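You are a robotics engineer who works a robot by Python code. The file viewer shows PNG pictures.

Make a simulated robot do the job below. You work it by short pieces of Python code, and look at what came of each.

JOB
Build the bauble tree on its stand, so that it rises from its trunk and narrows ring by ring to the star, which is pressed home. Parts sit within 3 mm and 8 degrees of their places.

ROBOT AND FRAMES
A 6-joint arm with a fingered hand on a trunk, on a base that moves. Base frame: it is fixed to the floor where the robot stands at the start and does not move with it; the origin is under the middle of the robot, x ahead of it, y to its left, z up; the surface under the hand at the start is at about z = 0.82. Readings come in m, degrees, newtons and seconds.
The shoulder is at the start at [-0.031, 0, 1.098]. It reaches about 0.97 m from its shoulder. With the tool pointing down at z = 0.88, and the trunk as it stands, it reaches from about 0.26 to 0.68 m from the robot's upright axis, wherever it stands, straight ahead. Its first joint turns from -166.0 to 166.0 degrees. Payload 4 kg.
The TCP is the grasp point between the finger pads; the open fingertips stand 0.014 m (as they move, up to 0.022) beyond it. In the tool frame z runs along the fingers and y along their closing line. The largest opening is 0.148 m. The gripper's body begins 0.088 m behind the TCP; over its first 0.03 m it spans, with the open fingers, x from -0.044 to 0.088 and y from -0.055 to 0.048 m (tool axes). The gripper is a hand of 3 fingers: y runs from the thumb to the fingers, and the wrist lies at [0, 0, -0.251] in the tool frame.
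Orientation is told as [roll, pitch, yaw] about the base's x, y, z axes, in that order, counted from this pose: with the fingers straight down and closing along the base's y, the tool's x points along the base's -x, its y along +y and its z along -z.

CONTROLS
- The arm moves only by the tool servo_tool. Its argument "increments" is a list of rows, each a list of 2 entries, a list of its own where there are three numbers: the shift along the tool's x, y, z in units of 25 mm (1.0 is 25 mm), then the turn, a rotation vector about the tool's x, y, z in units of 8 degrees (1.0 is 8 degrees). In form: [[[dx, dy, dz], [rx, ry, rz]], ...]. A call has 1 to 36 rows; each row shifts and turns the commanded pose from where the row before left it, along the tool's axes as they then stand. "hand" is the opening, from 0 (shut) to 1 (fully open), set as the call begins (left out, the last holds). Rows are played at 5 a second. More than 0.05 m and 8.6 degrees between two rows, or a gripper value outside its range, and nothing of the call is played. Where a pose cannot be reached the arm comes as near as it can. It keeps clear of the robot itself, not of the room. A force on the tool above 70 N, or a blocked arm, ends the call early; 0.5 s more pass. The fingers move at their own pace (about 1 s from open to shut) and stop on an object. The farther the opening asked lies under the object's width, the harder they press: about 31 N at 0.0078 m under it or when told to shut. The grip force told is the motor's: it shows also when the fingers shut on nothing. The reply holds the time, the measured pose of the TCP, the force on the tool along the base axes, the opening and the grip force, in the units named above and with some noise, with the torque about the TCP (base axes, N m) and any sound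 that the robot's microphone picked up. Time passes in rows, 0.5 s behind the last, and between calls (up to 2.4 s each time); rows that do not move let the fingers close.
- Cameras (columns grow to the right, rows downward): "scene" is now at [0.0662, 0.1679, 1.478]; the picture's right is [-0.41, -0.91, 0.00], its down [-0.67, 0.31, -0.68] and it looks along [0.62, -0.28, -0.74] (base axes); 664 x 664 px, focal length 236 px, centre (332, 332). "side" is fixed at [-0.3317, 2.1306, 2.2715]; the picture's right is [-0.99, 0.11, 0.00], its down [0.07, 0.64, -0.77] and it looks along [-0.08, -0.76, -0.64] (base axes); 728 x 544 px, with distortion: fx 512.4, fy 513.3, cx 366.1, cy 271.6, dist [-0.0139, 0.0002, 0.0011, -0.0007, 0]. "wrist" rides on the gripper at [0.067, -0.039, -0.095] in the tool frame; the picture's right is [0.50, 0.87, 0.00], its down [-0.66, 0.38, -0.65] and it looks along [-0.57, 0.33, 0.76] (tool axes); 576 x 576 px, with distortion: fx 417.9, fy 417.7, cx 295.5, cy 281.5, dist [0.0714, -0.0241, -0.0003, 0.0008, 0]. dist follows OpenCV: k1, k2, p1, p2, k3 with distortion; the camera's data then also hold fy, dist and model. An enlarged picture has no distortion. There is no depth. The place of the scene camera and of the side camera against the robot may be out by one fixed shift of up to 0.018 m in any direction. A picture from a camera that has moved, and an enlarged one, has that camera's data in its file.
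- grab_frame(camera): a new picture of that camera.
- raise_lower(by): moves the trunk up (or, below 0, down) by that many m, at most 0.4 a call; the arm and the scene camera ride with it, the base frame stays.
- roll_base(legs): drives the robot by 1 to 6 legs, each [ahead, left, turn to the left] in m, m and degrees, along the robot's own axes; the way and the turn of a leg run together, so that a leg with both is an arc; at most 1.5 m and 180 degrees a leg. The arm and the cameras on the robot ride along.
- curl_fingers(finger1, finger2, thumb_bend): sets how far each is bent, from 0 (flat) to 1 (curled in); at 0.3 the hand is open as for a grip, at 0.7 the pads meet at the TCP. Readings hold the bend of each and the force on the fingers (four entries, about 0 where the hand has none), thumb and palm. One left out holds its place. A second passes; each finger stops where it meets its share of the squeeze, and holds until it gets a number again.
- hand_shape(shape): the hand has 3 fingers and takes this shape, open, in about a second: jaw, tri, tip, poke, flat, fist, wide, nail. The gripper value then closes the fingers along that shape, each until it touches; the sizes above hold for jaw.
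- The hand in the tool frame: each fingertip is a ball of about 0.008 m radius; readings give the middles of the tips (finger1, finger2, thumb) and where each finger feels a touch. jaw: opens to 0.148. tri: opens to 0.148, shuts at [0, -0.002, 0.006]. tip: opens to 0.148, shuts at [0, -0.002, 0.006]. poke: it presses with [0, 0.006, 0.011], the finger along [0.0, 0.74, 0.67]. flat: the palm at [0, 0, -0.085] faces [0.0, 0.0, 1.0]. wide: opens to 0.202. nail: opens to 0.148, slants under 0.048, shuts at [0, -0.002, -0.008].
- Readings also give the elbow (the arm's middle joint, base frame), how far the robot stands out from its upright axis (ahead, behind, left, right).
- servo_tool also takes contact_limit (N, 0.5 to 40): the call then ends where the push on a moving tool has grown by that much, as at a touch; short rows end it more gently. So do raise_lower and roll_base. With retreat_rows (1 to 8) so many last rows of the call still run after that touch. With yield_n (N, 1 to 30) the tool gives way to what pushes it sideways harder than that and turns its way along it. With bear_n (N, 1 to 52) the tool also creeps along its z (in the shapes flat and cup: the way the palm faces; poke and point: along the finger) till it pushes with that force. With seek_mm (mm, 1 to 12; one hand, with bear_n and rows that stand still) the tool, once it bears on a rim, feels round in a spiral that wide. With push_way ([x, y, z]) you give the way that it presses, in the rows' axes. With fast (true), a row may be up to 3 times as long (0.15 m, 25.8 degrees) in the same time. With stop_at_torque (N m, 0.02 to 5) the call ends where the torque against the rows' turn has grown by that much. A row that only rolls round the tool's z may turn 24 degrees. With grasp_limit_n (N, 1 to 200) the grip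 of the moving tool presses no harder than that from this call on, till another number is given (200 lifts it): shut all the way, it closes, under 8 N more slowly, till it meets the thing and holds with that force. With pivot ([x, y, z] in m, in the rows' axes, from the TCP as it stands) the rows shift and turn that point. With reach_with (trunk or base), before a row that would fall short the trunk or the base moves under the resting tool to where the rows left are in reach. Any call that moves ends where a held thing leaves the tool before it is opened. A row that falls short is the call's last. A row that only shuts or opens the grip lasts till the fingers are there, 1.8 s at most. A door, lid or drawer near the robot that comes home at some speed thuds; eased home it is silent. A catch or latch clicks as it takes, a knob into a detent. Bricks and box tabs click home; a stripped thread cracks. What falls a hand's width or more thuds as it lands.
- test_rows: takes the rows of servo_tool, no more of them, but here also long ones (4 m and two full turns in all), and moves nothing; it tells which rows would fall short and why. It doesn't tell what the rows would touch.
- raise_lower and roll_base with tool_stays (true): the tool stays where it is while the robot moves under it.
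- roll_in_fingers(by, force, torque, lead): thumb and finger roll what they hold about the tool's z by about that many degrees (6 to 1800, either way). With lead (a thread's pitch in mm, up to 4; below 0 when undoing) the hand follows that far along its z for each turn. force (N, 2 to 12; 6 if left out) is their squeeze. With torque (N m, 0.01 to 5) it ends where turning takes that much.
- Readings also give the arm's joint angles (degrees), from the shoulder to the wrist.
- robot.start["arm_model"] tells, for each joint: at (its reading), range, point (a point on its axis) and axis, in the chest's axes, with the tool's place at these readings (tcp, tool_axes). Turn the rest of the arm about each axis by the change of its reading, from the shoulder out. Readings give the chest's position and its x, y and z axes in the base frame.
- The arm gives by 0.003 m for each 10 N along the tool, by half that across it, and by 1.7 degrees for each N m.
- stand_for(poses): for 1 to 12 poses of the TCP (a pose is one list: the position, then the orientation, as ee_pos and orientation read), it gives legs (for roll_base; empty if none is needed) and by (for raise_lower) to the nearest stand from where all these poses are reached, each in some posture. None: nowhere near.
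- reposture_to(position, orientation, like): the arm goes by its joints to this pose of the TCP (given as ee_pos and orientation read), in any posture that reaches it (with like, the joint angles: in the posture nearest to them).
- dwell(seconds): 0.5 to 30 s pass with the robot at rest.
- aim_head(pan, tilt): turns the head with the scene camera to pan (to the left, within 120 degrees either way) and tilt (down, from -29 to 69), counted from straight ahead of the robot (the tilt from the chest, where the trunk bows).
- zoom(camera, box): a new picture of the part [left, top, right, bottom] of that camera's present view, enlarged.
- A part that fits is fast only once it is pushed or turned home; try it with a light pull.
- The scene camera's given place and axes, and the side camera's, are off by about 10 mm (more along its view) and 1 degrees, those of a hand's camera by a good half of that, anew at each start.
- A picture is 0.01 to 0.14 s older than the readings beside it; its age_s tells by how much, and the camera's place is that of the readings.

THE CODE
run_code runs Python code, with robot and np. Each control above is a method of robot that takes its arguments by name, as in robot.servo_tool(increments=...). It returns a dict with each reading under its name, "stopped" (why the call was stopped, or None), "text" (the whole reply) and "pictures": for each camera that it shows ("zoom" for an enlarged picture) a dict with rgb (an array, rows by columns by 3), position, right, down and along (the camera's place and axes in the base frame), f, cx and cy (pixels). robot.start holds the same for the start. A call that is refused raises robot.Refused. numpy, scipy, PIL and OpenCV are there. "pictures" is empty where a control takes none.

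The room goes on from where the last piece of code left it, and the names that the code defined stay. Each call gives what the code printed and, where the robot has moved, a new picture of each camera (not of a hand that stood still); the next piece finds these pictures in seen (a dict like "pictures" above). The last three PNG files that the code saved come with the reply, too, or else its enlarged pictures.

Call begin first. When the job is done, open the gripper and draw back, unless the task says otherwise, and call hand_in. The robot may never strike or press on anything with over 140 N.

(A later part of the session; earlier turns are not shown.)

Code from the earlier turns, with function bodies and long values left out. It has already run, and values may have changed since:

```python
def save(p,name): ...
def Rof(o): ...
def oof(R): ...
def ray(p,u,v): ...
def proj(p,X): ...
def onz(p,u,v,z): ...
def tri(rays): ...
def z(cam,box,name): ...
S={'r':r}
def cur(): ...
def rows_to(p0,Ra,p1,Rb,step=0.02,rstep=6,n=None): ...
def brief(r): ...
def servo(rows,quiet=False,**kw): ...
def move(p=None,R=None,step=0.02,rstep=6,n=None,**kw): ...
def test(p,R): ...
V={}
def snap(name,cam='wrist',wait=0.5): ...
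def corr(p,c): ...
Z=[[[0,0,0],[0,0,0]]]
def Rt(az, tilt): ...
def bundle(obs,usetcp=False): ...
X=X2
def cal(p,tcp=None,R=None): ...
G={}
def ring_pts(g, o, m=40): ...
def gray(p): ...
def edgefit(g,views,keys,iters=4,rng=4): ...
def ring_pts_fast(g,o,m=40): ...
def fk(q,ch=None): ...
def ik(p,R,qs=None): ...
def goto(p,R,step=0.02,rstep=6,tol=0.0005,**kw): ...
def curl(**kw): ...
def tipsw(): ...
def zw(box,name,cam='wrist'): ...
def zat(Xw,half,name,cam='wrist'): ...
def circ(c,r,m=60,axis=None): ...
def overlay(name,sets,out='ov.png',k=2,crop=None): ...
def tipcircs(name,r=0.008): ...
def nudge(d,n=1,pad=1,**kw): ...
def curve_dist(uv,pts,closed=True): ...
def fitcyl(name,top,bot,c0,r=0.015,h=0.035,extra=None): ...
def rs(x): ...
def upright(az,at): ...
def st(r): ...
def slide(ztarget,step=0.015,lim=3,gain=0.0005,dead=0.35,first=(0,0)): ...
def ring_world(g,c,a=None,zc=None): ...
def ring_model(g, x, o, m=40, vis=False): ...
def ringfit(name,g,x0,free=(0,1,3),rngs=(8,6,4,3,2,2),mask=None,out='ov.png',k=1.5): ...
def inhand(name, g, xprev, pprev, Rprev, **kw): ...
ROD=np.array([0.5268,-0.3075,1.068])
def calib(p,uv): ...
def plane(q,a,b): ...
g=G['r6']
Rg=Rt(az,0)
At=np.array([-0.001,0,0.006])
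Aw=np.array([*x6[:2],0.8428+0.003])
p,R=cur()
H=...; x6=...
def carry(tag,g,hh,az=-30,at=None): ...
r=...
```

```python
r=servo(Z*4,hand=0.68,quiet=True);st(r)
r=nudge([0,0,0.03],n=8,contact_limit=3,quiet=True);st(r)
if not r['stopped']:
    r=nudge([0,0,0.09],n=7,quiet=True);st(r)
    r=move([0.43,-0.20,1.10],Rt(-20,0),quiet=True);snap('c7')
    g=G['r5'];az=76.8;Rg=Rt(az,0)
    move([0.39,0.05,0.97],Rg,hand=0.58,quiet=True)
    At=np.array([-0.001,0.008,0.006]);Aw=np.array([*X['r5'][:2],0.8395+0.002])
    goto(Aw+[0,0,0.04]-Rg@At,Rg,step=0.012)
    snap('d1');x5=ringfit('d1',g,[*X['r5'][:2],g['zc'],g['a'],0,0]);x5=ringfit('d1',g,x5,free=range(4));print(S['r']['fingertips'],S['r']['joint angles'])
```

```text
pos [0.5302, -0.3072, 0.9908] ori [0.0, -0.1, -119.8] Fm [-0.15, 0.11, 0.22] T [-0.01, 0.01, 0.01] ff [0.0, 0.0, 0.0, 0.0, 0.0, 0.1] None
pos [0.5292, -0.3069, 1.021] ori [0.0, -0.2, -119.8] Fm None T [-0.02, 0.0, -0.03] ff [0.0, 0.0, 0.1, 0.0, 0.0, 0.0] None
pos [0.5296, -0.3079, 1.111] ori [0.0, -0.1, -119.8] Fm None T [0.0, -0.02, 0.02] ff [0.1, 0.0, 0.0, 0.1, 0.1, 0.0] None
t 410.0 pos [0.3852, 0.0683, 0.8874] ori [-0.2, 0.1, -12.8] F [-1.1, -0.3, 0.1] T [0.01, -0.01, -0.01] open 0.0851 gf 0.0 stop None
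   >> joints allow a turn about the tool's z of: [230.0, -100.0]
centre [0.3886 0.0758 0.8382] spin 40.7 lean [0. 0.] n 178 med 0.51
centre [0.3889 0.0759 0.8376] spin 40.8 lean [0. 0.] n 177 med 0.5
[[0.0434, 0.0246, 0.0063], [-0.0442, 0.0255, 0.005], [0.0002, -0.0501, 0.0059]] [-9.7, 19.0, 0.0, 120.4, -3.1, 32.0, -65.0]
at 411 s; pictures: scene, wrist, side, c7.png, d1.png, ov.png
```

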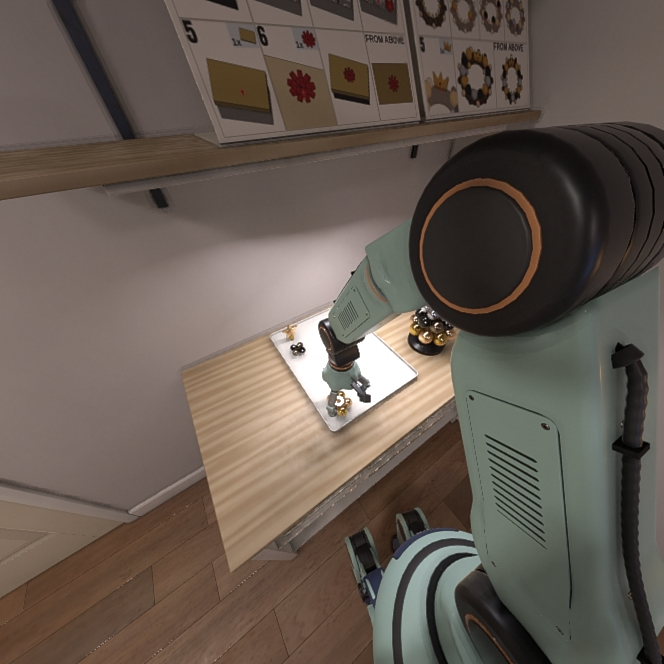

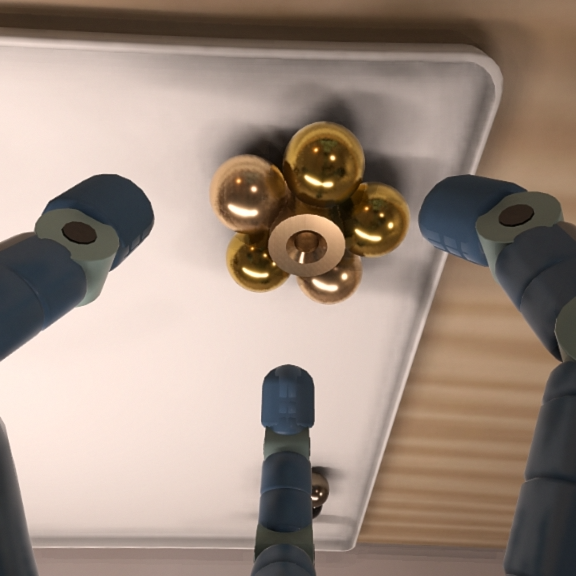

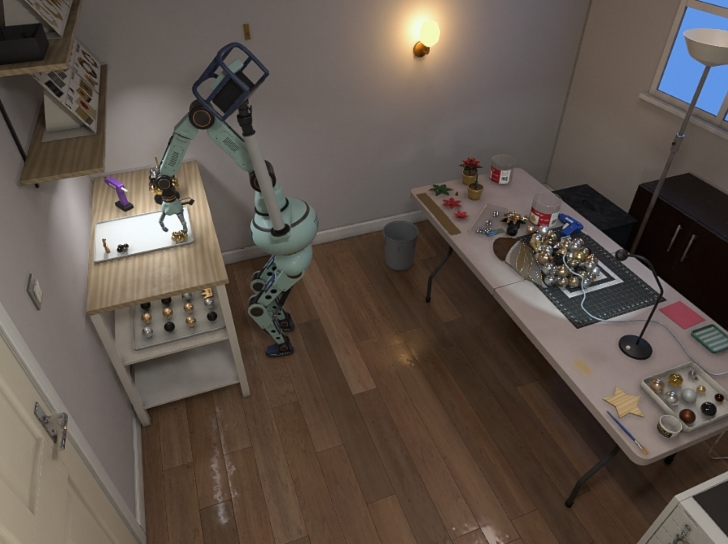

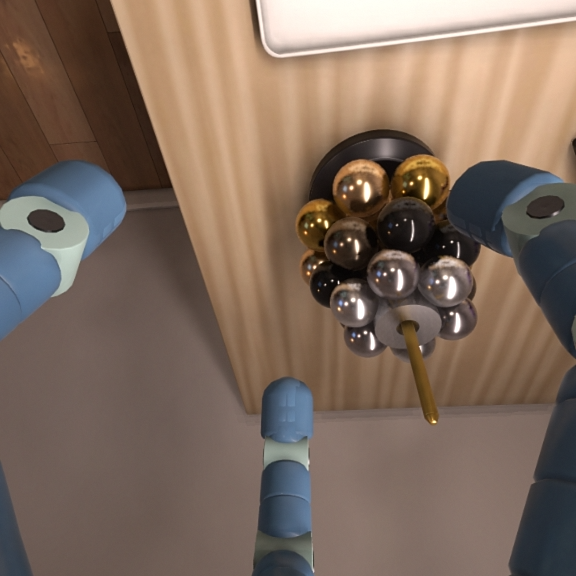

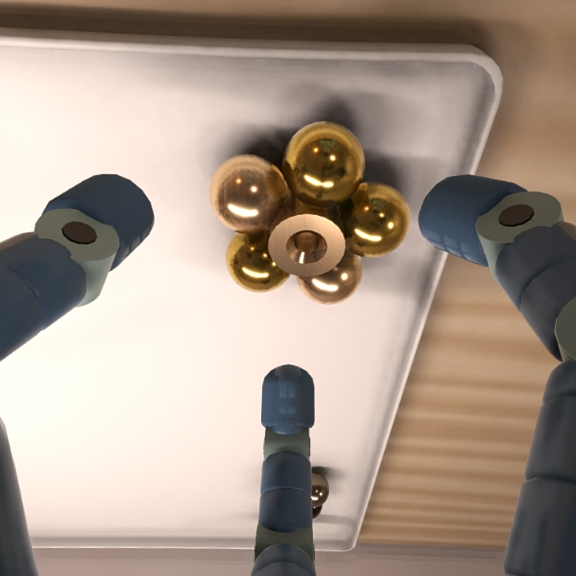

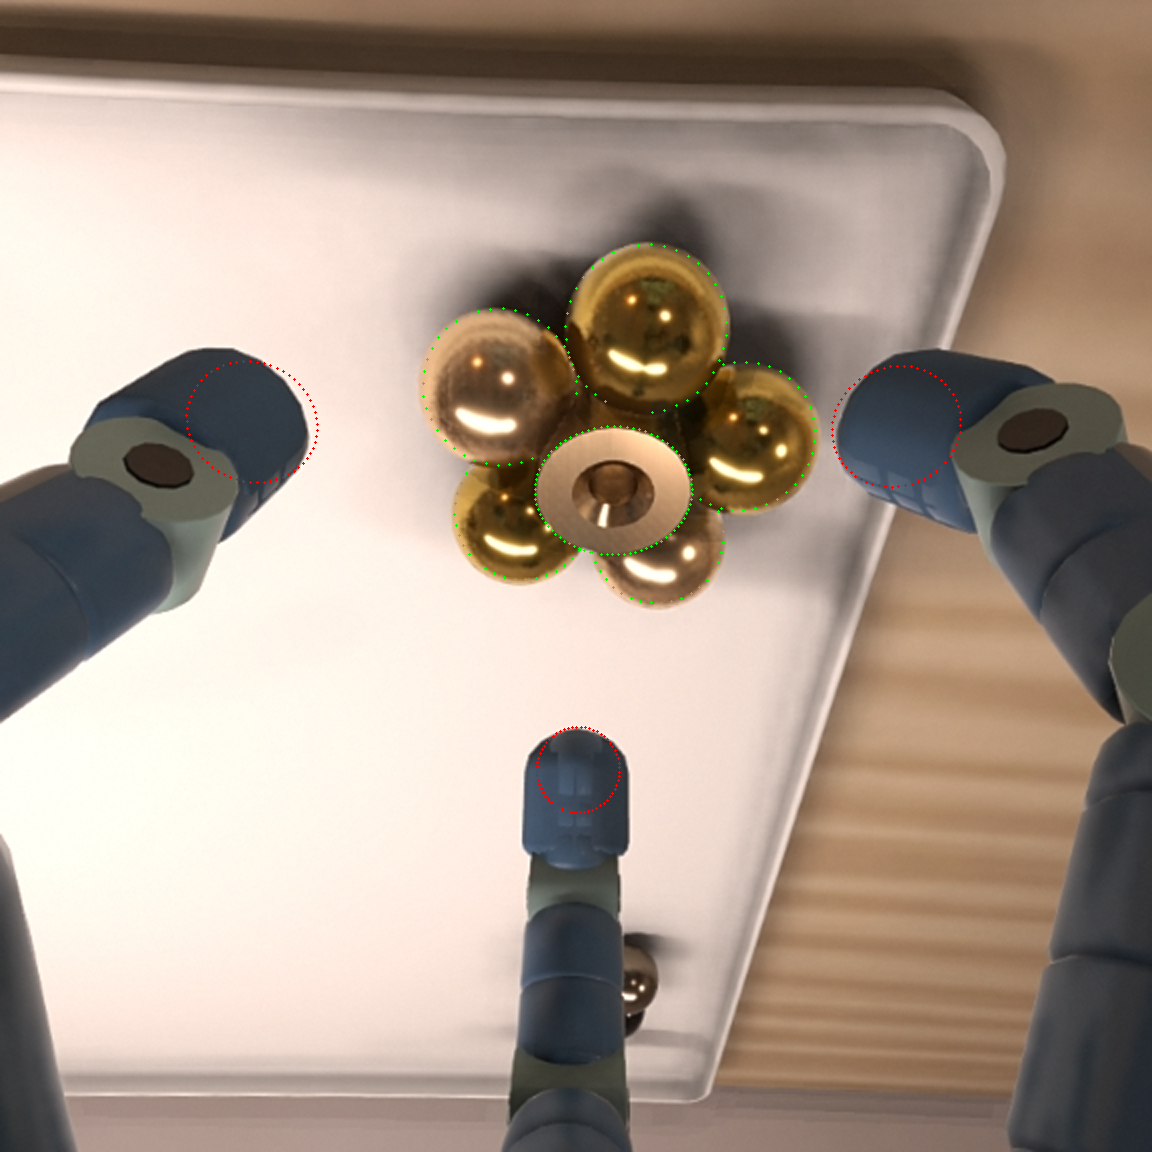

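```python
def pick(tag,g,x,Aw,At,Rg,pre,lim=8,close=0.1):
    global H
    r=move(Aw+[0,0,0.02]-Rg@At,Rg,step=0.008,quiet=True)
    r=move(Aw-Rg@At,Rg,step=0.004,contact_limit=2.5,quiet=True);st(r)
    snap(tag+'2');x=ringfit(tag+'2',g,x,free=range(4));p,R=cur();ct=R.T@(x[:3]-p);print('centre in tool',ct)
    if r['stopped']: return x
    d=ct-At;d[2]=ct[2]-0.0075
    if np.linalg.norm(d)>0.0015: r=nudge(R@d,n=2,contact_limit=2.5,quiet=True);st(r)
    r=servo(Z*2,hand=pre,grasp_limit_n=lim,quiet=True)
    r=servo(Z*7,hand=close,quiet=True);st(r);print(r['fingertips'],r.get('touch'),r['gripper_force'])
    snap(tag+'3');x=ringfit(tag+'3',g,x,free=range(4));H=dict(x=x,p=V[tag+'3']['tcp'],R=V[tag+'3']['R'])
    r=nudge([0,0,0.01],n=4,pad=3,quiet=True);st(r);print(r['fingertips'],r.get('touch'))
    snap(tag+'4');return inhand(tag+'4',g,H['x'],H['p'],H['R'])
Aw=np.array([*x5[:2],0.8385+0.002])
x=pick('d',g,x5,Aw,At,Rg,0.5)
```

```text
pos [0.3857, 0.0681, 0.8456] ori [0.2, 0.0, -13.3] Fm None T [0.01, -0.01, 0.01] ff [0.0, 0.0, 0.0, 0.0, 0.0, 0.0] None
centre [0.3889 0.0754 0.8386] spin 40.8 lean [0. 0.] n 162 med 0.69
centre in tool [-0.0014  0.0079  0.0071]
pos [0.3857, 0.068, 0.8456] ori [0.2, 0.0, -13.3] Fm [-0.18, 0.23, 0.21] T [0.0, 0.02, -0.01] ff [7.2, 7.5, 0.0, 0.0, 6.8, 0.0] None
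[[0.0327, 0.0189, 0.0065], [-0.0332, 0.0191, 0.0042], [0.0001, -0.037, 0.006]] [[0.0295, 0.0176, 0.006], [-0.0295, 0.0169, 0.0059], [0.0002, -0.0321, 0.006]] 8.2
centre [0.3888 0.076  0.8388] spin 40.9 lean [0. 0.] n 139 med 0.54
pos [0.3864, 0.0687, 0.857] ori [0.2, 0.0, -13.3] Fm [0.11, 0.25, -0.63] T [0.06, 0.01, -0.01] ff [7.2, 7.7, 0.0, 0.1, 6.8, 0.0] None
[[0.0327, 0.0189, 0.0065], [-0.0332, 0.0191, 0.0042], [0.0001, -0.037, 0.006]] [[0.0292, 0.0168, 0.006], [-0.0299, 0.0165, 0.0056], [0.0005, -0.0322, 0.0063]]
centre [0.3905 0.0773 0.8495] spin 40.9 lean [ 0.277  -0.5435] n 154 med 0.62
in tool: centre [-0.0019  0.0093  0.0075] axis [ 0.0081 -0.0034 -1.    ] tilt -0.2 at palm [-0.0012  0.009  -0.085 ]
at 419 s; pictures: scene, wrist, side, d3.png, d4.png, ov.png
```

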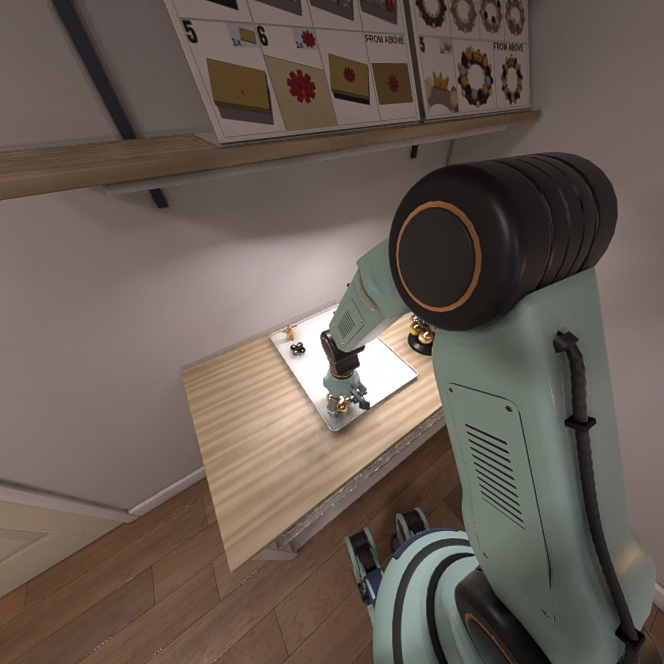

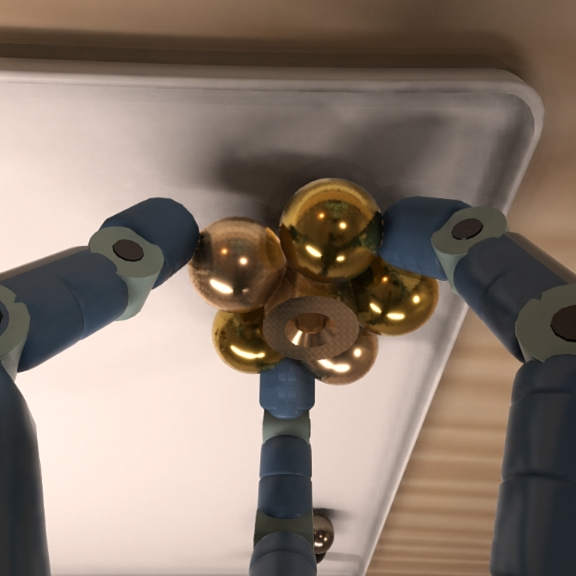

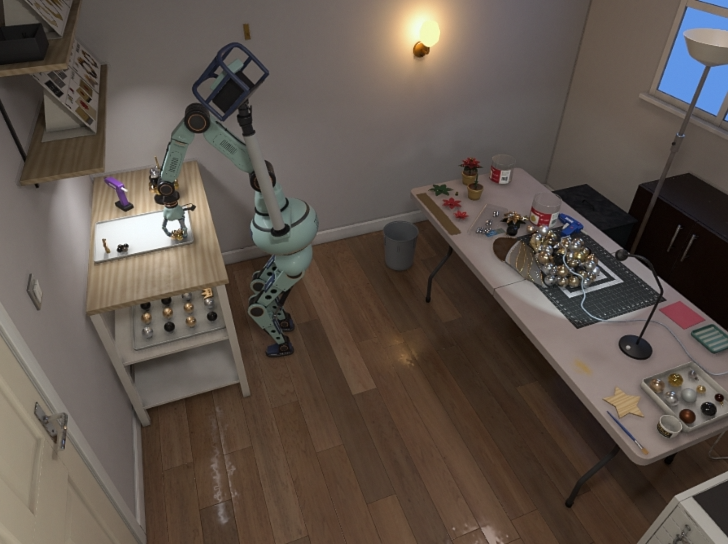

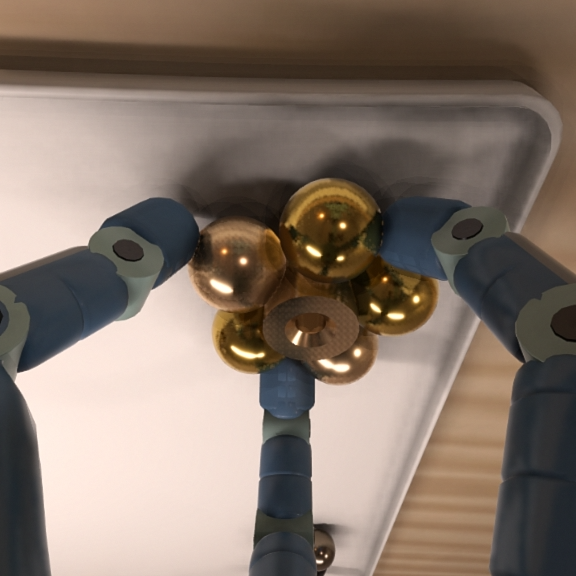

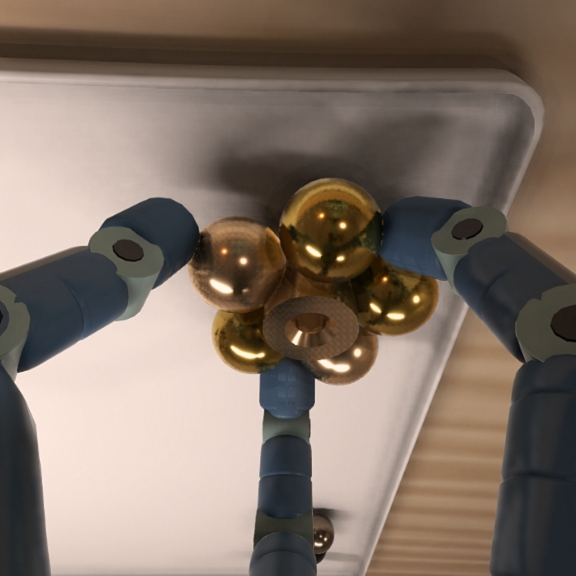

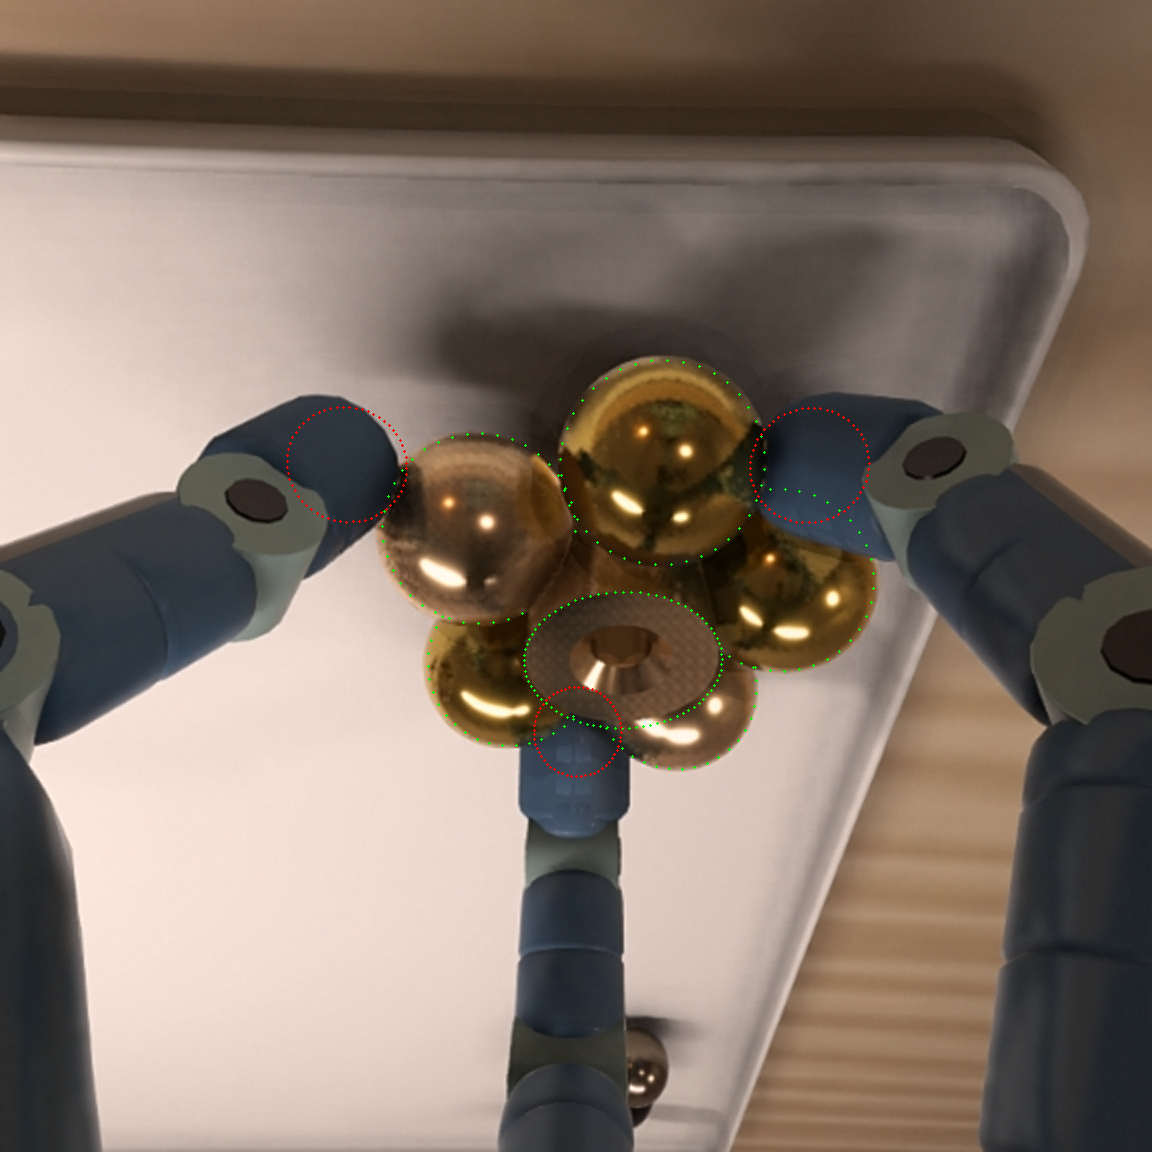

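```python
ROD=np.array([0.5275,-0.3068,1.068])
r=nudge([0.03,-0.02,0.03],n=3,quiet=True)
carry('d5',g,0.015,az=0,at=np.array([0,0,-1.]))
overlay('d5',[np.array([[*ROD[:2],zz] for zz in np.linspace(1.0,1.068,30)]),circ([*ROD[:2],1.0],.0219)],out='ov2.png',k=2)
```

```text
pos [0.3929, 0.0305, 0.9649] ori [-0.1, 0.0, -13.3] Fm None T [-0.01, 0.04, 0.03] ff [7.3, 7.7, 0.0, 0.0, 6.8, 0.0] None
pos [0.4507, -0.1632, 1.1267] ori [0.0, 0.4, -89.9] Fm None T [0.01, 0.01, 0.0] ff [7.6, 8.3, 0.1, 0.1, 5.6, 0.0] None
t 429.5 pos [0.518, -0.3048, 1.112] ori [-0.2, 0.0, -89.8] F [0.5, 0.0, 0.1] T [0.01, 0.01, 0.03] open 0.0599 gf 8.6 stop None
   >> touch: [[0.0299, 0.0174, 0.0064], [-0.0284, 0.0181, 0.0062], [-0.0001, -0.0314, 0.0063]]
   >> joints allow a turn about the tool's z of: [200.0, -140.0]
centre [ 0.5267 -0.3055  1.1055] spin 36.3 lean [-0.7701 -0.1658] n 130 med 0.53
in tool: centre [-0.0007  0.0088  0.0065] axis [ 0.0135 -0.0063 -0.9999] tilt -0.4 at palm [ 0.0005  0.0083 -0.085 ]
bottom [ 0.5267 -0.3055  1.0905] [31.3, 35.0, 0.0, 51.1, 4.5, 86.5, -31.5] [7.5, 8.1, 0.0, 0.1, 5.8, 0.0]
at 430 s; pictures: scene, wrist, side, d5.png, ov.png, ov2.png
```

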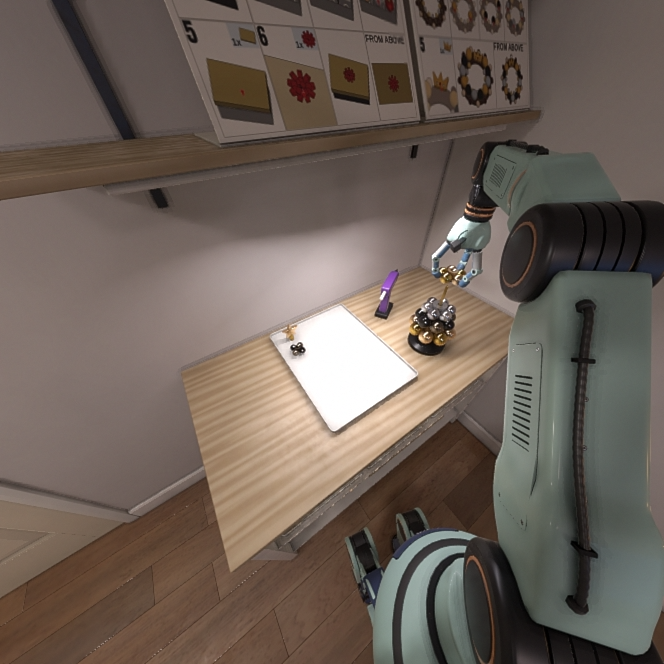

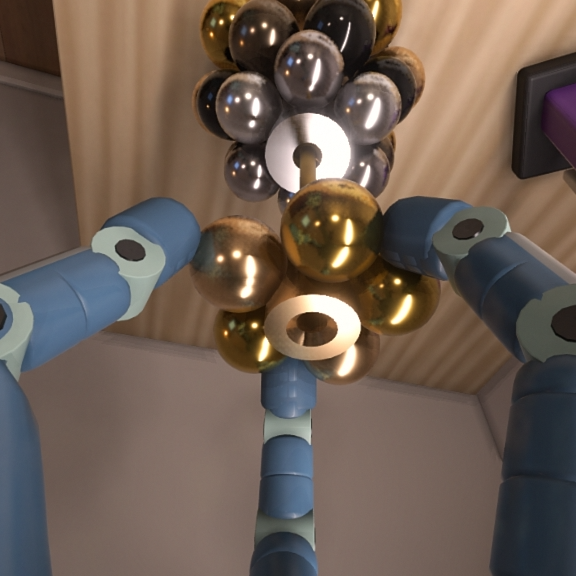

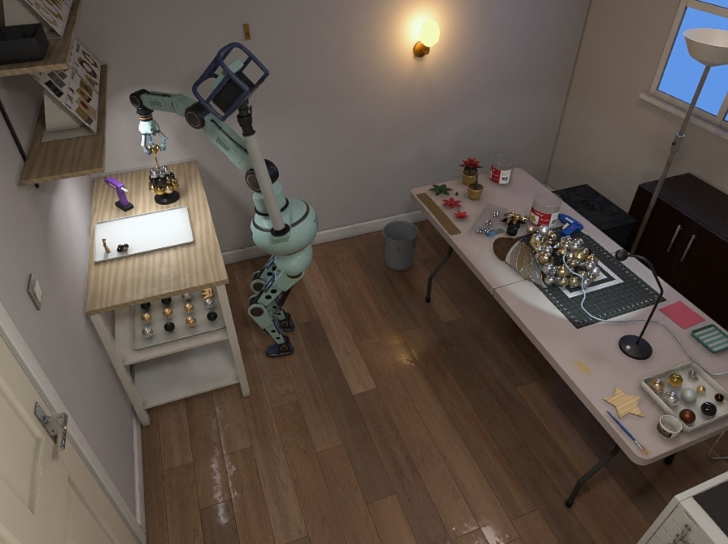

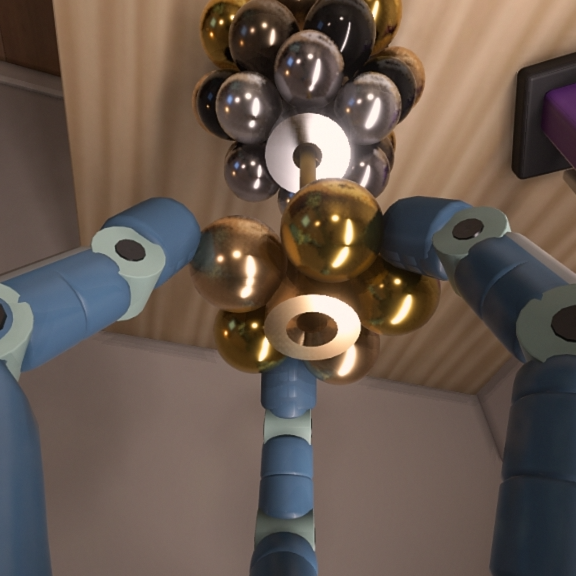

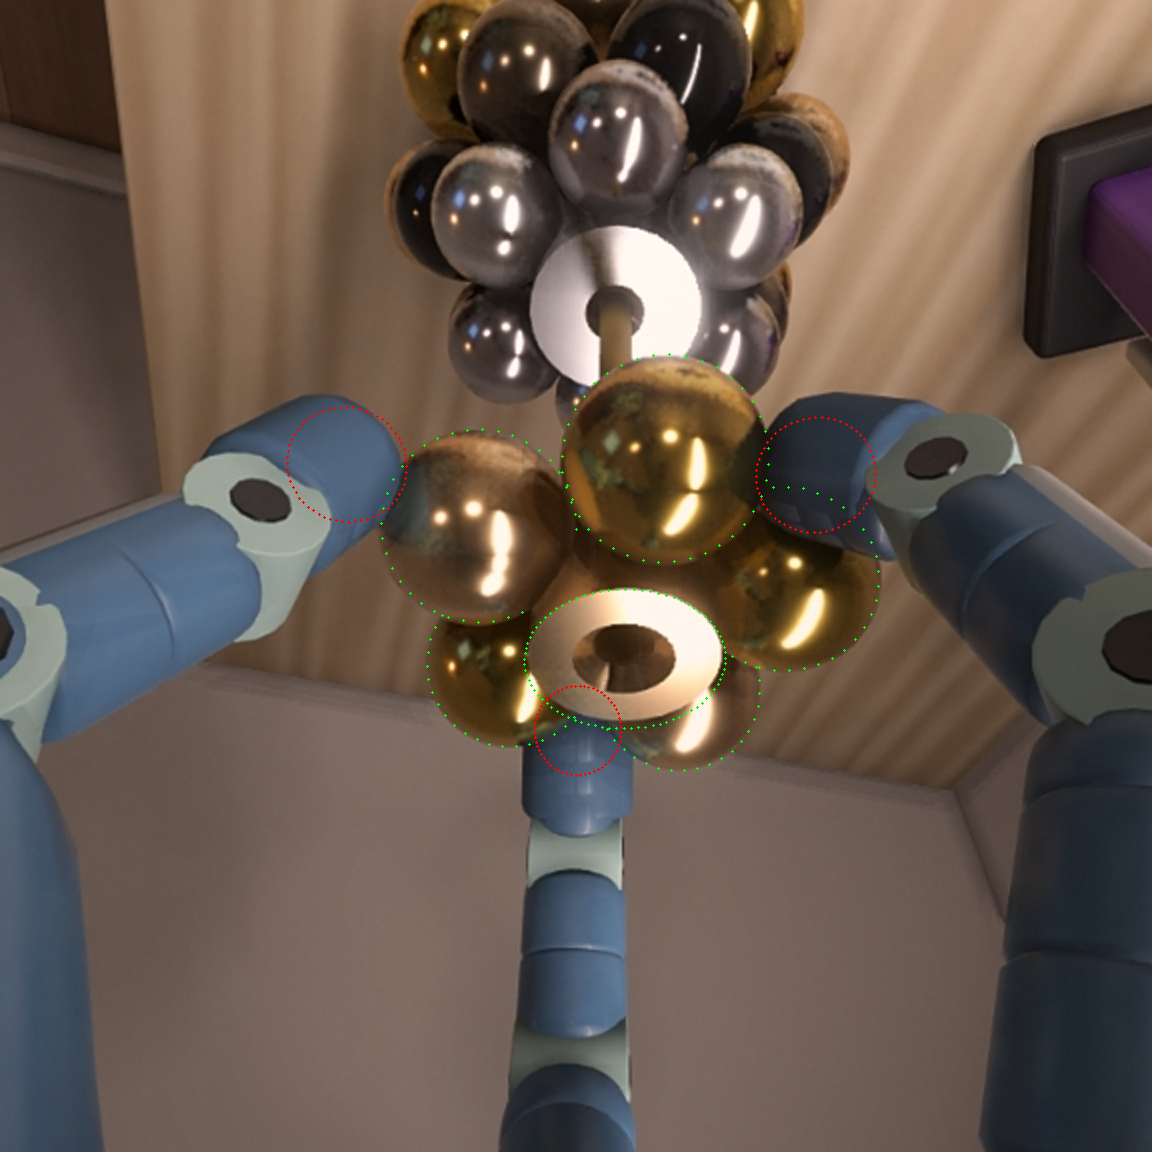

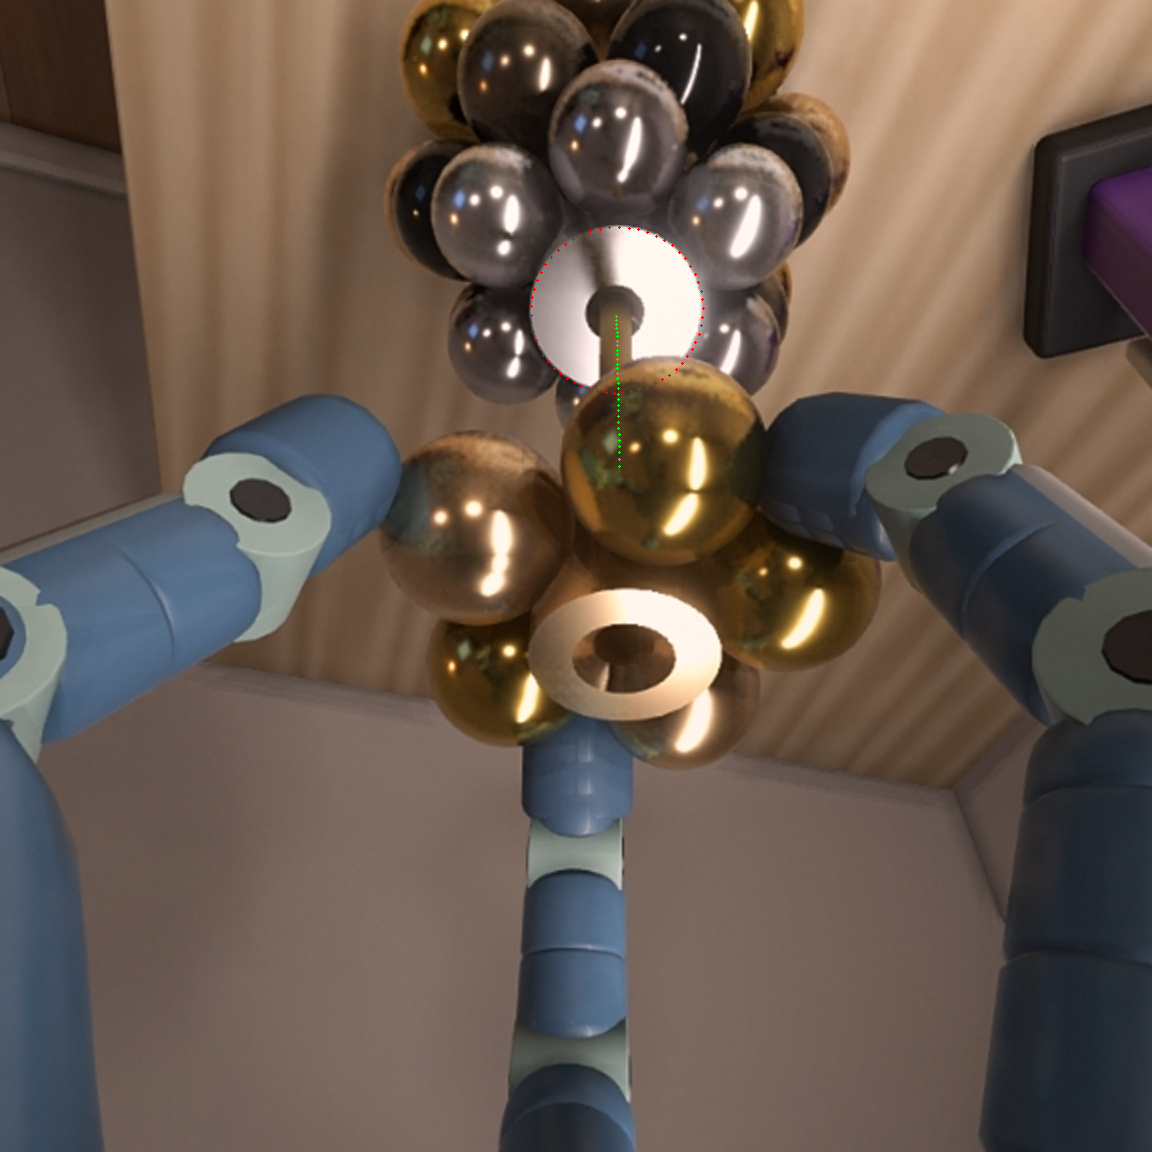

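```python
r=nudge([0.0003,-0.001,-0.014],n=3,pad=2,quiet=True);st(r)
r=slide(1.033,step=0.013,lim=2.5)
if not r['stopped']:
    r=nudge([0,0,-0.015],n=15,pad=2,contact_limit=2.0,quiet=True);st(r)
S['r']=robot.dwell(seconds=0.5);st(S['r'])
snap('d6',wait=0);x=inhand('d6',g,H['x'],H['p'],H['R'])
```

```text
pos [0.5189, -0.3047, 1.0992] ori [-0.2, 0.0, -89.8] Fm [-0.04, 0.11, 0.01] T [0.03, -0.04, 0.02] ff [7.5, 8.4, 0.0, 0.1, 5.8, 0.0] None
pos [0.5183, -0.3055, 1.0852] ori [-0.2, 0.0, -89.8] Fm [0.52, -0.01, -0.21] T [0.0, 0.01, 0.02] ff [7.6, 8.4, 0.0, 0.1, 5.8, 0.1] None
t 433.7 pos [0.5183, -0.3062, 1.0832] ori [-0.2, 0.0, -89.8] F [0.1, 0.4, 0.2] T [0.02, 0.01, -0.03] open 0.0598 gf 7.8 stop stopped in row 2: the force on the tool changed by as much as was asked; the commanded pose now lies on the row's line, as far along as the tool got
   >> touch: [[0.029, 0.018, 0.0058], [-0.0298, 0.0172, 0.0057], [0.0004, -0.0307, 0.0061]]
   >> joints allow a turn about the tool's z of: [200.0, -140.0]
   >> stopped in row 2: the force on the tool changed by as much as was asked; the commanded pose now lies on the row's line, as far along as the tool got
pos [0.5183, -0.3062, 1.0832] ori [-0.2, 0.0, -89.8] Fm None T [0.02, 0.01, -0.03] ff [7.6, 8.8, 0.1, 0.0, 5.7, 0.0] stopped in row 2: the force on the tool changed by as much as was asked; the commanded pose now lies on the row's line, as far along as the tool got
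pos [0.5181, -0.3057, 1.0834] ori [-0.2, 0.0, -89.8] Fm [0.56, -1.04, -0.01] T [-0.02, -0.01, -0.01] ff [7.5, 9.8, 0.0, 0.0, 5.1, 0.0] None
centre [ 0.527  -0.3068  1.0771] spin 35.8 lean [-0.8937 -0.5561] n 135 med 0.55
in tool: centre [-0.0011  0.0089  0.0063] axis [ 0.0156 -0.0131 -0.9998] tilt -0.8 at palm [ 0.0003  0.0077 -0.085 ]
at 434 s; pictures: scene, wrist, side, d6.png, ov.png
```

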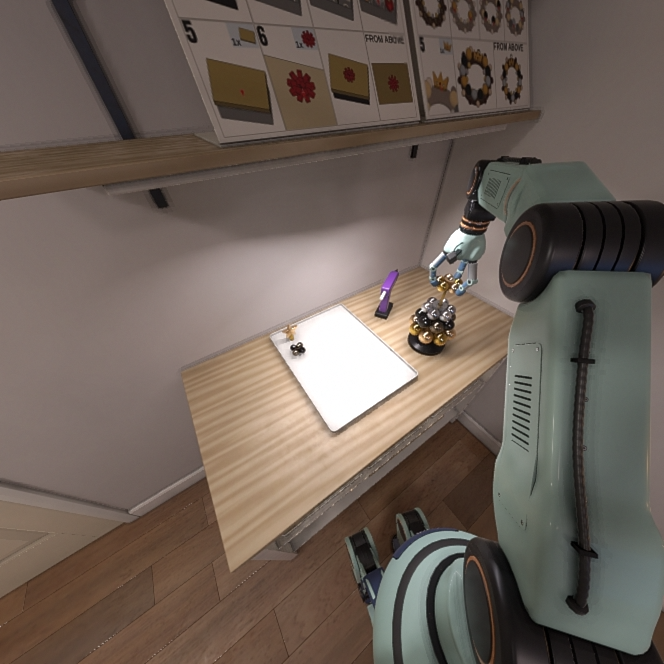

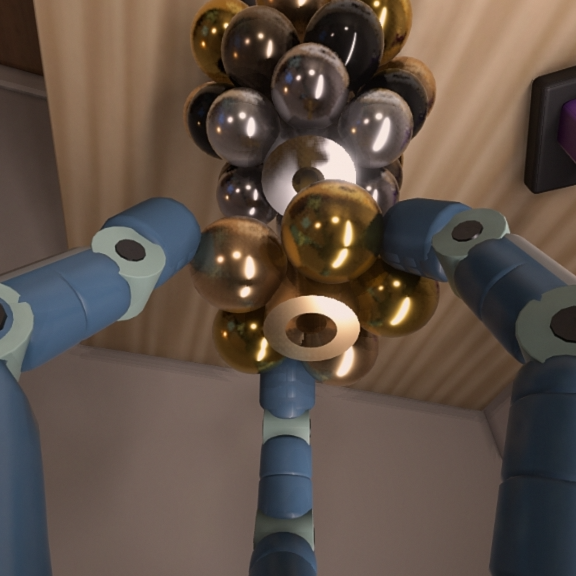

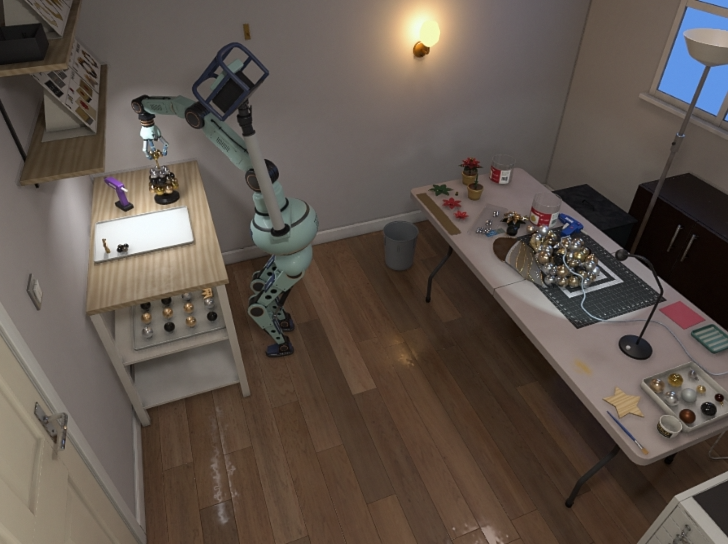

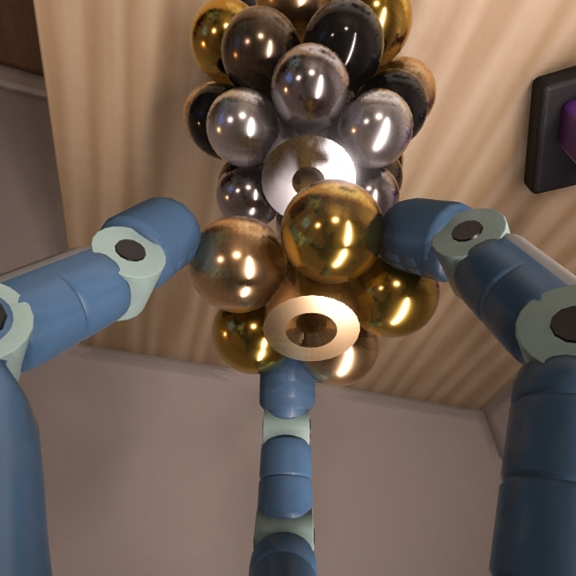

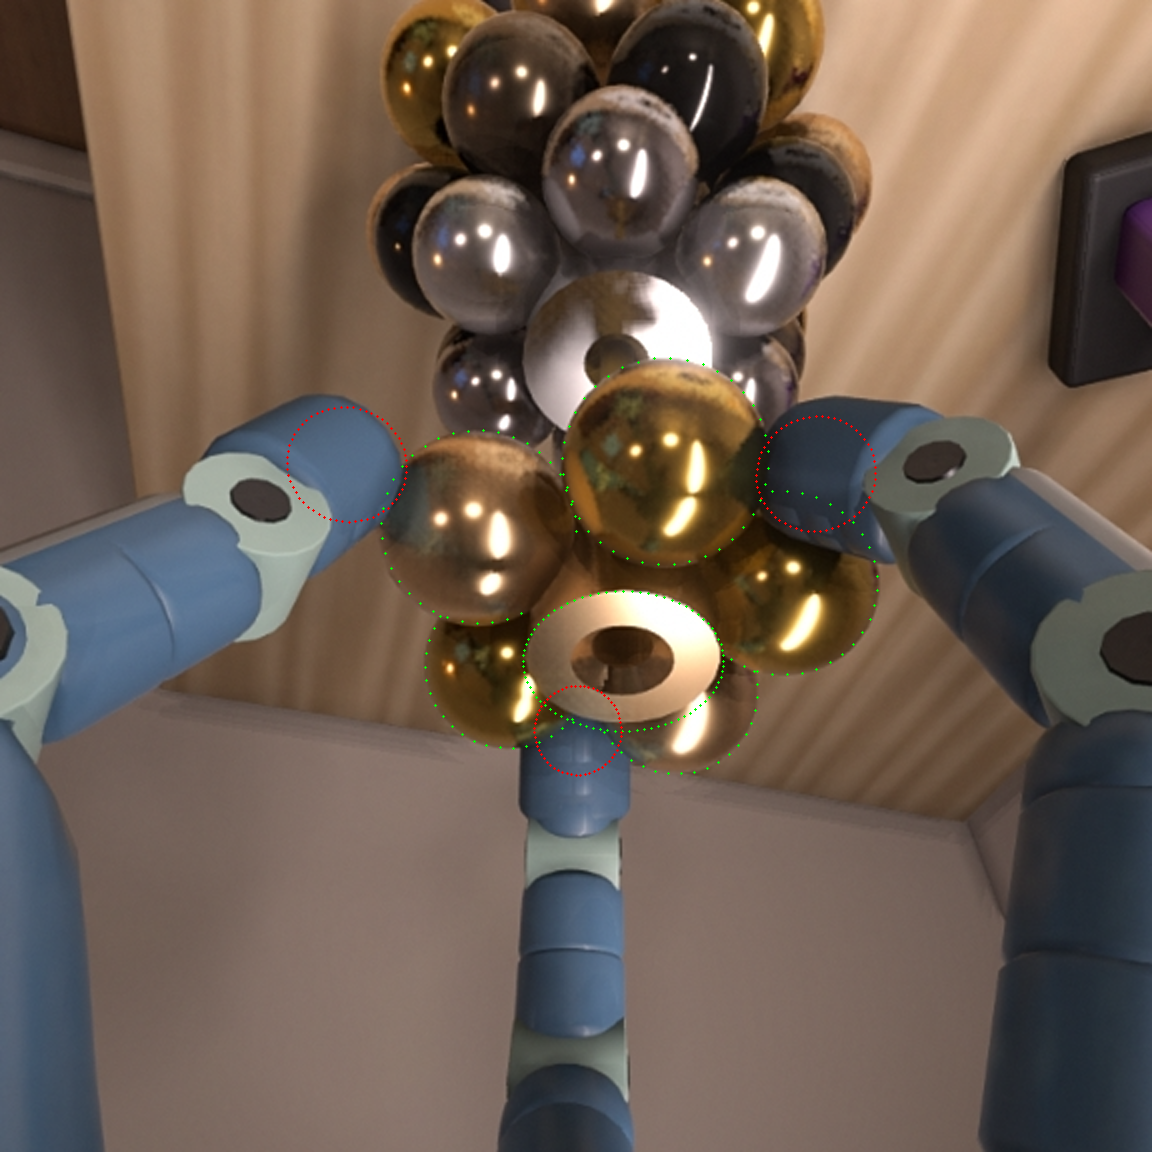

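```python
r=nudge([0.0005,-0.001,0],n=1,pad=4,quiet=True);st(r)
r=slide(1.065,step=0.006,lim=3)
if not r['stopped']: r=slide(1.033,step=0.012,lim=2.5)
if not r['stopped']:
    r=nudge([0,0,-0.015],n=15,pad=2,contact_limit=2.0,quiet=True);st(r)
S['r']=robot.dwell(seconds=0.5);st(S['r'])
snap('d6',wait=0);x=inhand('d6',g,H['x'],H['p'],H['R'])
```

```text
pos [0.5183, -0.3059, 1.0833] ori [-0.2, 0.0, -89.8] Fm [0.72, -0.54, -0.06] T [-0.01, -0.02, 0.0] ff [7.5, 9.1, 0.0, 0.0, 5.8, 0.1] None
pos [0.5196, -0.3065, 1.0774] ori [-0.2, 0.0, -89.8] Fm [-0.1, 0.02, 0.07] T [0.02, -0.01, 0.02] ff [8.0, 8.4, 0.0, 0.0, 5.7, 0.0] None
pos [0.5192, -0.3063, 1.071] ori [-0.2, 0.0, -89.8] Fm [0.12, 0.2, -0.15] T [-0.03, -0.02, 0.02] ff [7.6, 8.6, 0.0, 0.1, 6.2, 0.0] None
pos [0.5191, -0.3065, 1.0649] ori [-0.2, 0.0, -89.8] Fm [0.13, -0.25, -0.43] T [-0.05, 0.03, -0.01] ff [7.7, 8.5, 0.1, 0.0, 6.0, 0.0] None
pos [0.5194, -0.3054, 1.0529] ori [-0.2, 0.0, -89.8] Fm [-0.59, -0.69, 0.13] T [0.0, 0.03, 0.02] ff [7.3, 9.2, 0.0, 0.1, 6.3, 0.0] None
pos [0.5191, -0.3052, 1.0412] ori [-0.2, 0.0, -89.8] Fm [0.12, -0.11, -0.09] T [-0.03, 0.02, 0.01] ff [7.5, 9.3, 0.1, 0.0, 6.1, 0.0] None
pos [0.5182, -0.3067, 1.0327] ori [-0.2, 0.0, -89.8] Fm [-0.04, 0.04, -0.22] T [0.02, 0.01, 0.01] ff [7.9, 8.7, 0.1, 0.0, 6.2, 0.0] None
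t 447.8 pos [0.5189, -0.3071, 1.0212] ori [-0.2, 0.0, -89.8] F [0.6, 0.0, 0.2] T [-0.01, -0.01, 0.0] open 0.0599 gf 8.2 stop stopped in row 15: the force on the tool changed by as much as was asked; the commanded pose now lies on the row's line, as far along as the tool got
   >> touch: [[0.0289, 0.018, 0.0066], [-0.0299, 0.0173, 0.0061], [-0.0004, -0.0306, 0.0064]]
   >> joints allow a turn about the tool's z of: [200.0, -140.0]
   >> stopped in row 15: the force on the tool changed by as much as was asked; the commanded pose now lies on the row's line, as far along as the tool got
pos [0.5189, -0.3071, 1.0212] ori [-0.2, 0.0, -89.8] Fm None T [-0.01, -0.01, 0.0] ff [8.1, 9.6, 0.0, 0.0, 6.2, 0.0] stopped in row 15: the force on the tool changed by as much as was asked; the commanded pose now lies on the row's line, as far along as the tool got
pos [0.5189, -0.3072, 1.0212] ori [-0.2, 0.0, -89.8] Fm [0.25, -0.09, 0.46] T [0.0, 0.0, 0.02] ff [8.2, 9.0, 0.0, 0.0, 6.3, 0.0] None
centre [ 0.5276 -0.3075  1.0153] spin 36.5 lean [-0.4809 -0.259 ] n 128 med 0.49
in tool: centre [-0.0003  0.0087  0.0059] axis [ 0.0084 -0.008  -0.9999] tilt -0.5 at palm [ 0.0005  0.008  -0.085 ]
at 448 s; pictures: scene, wrist, side, d6.png, ov.png
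```

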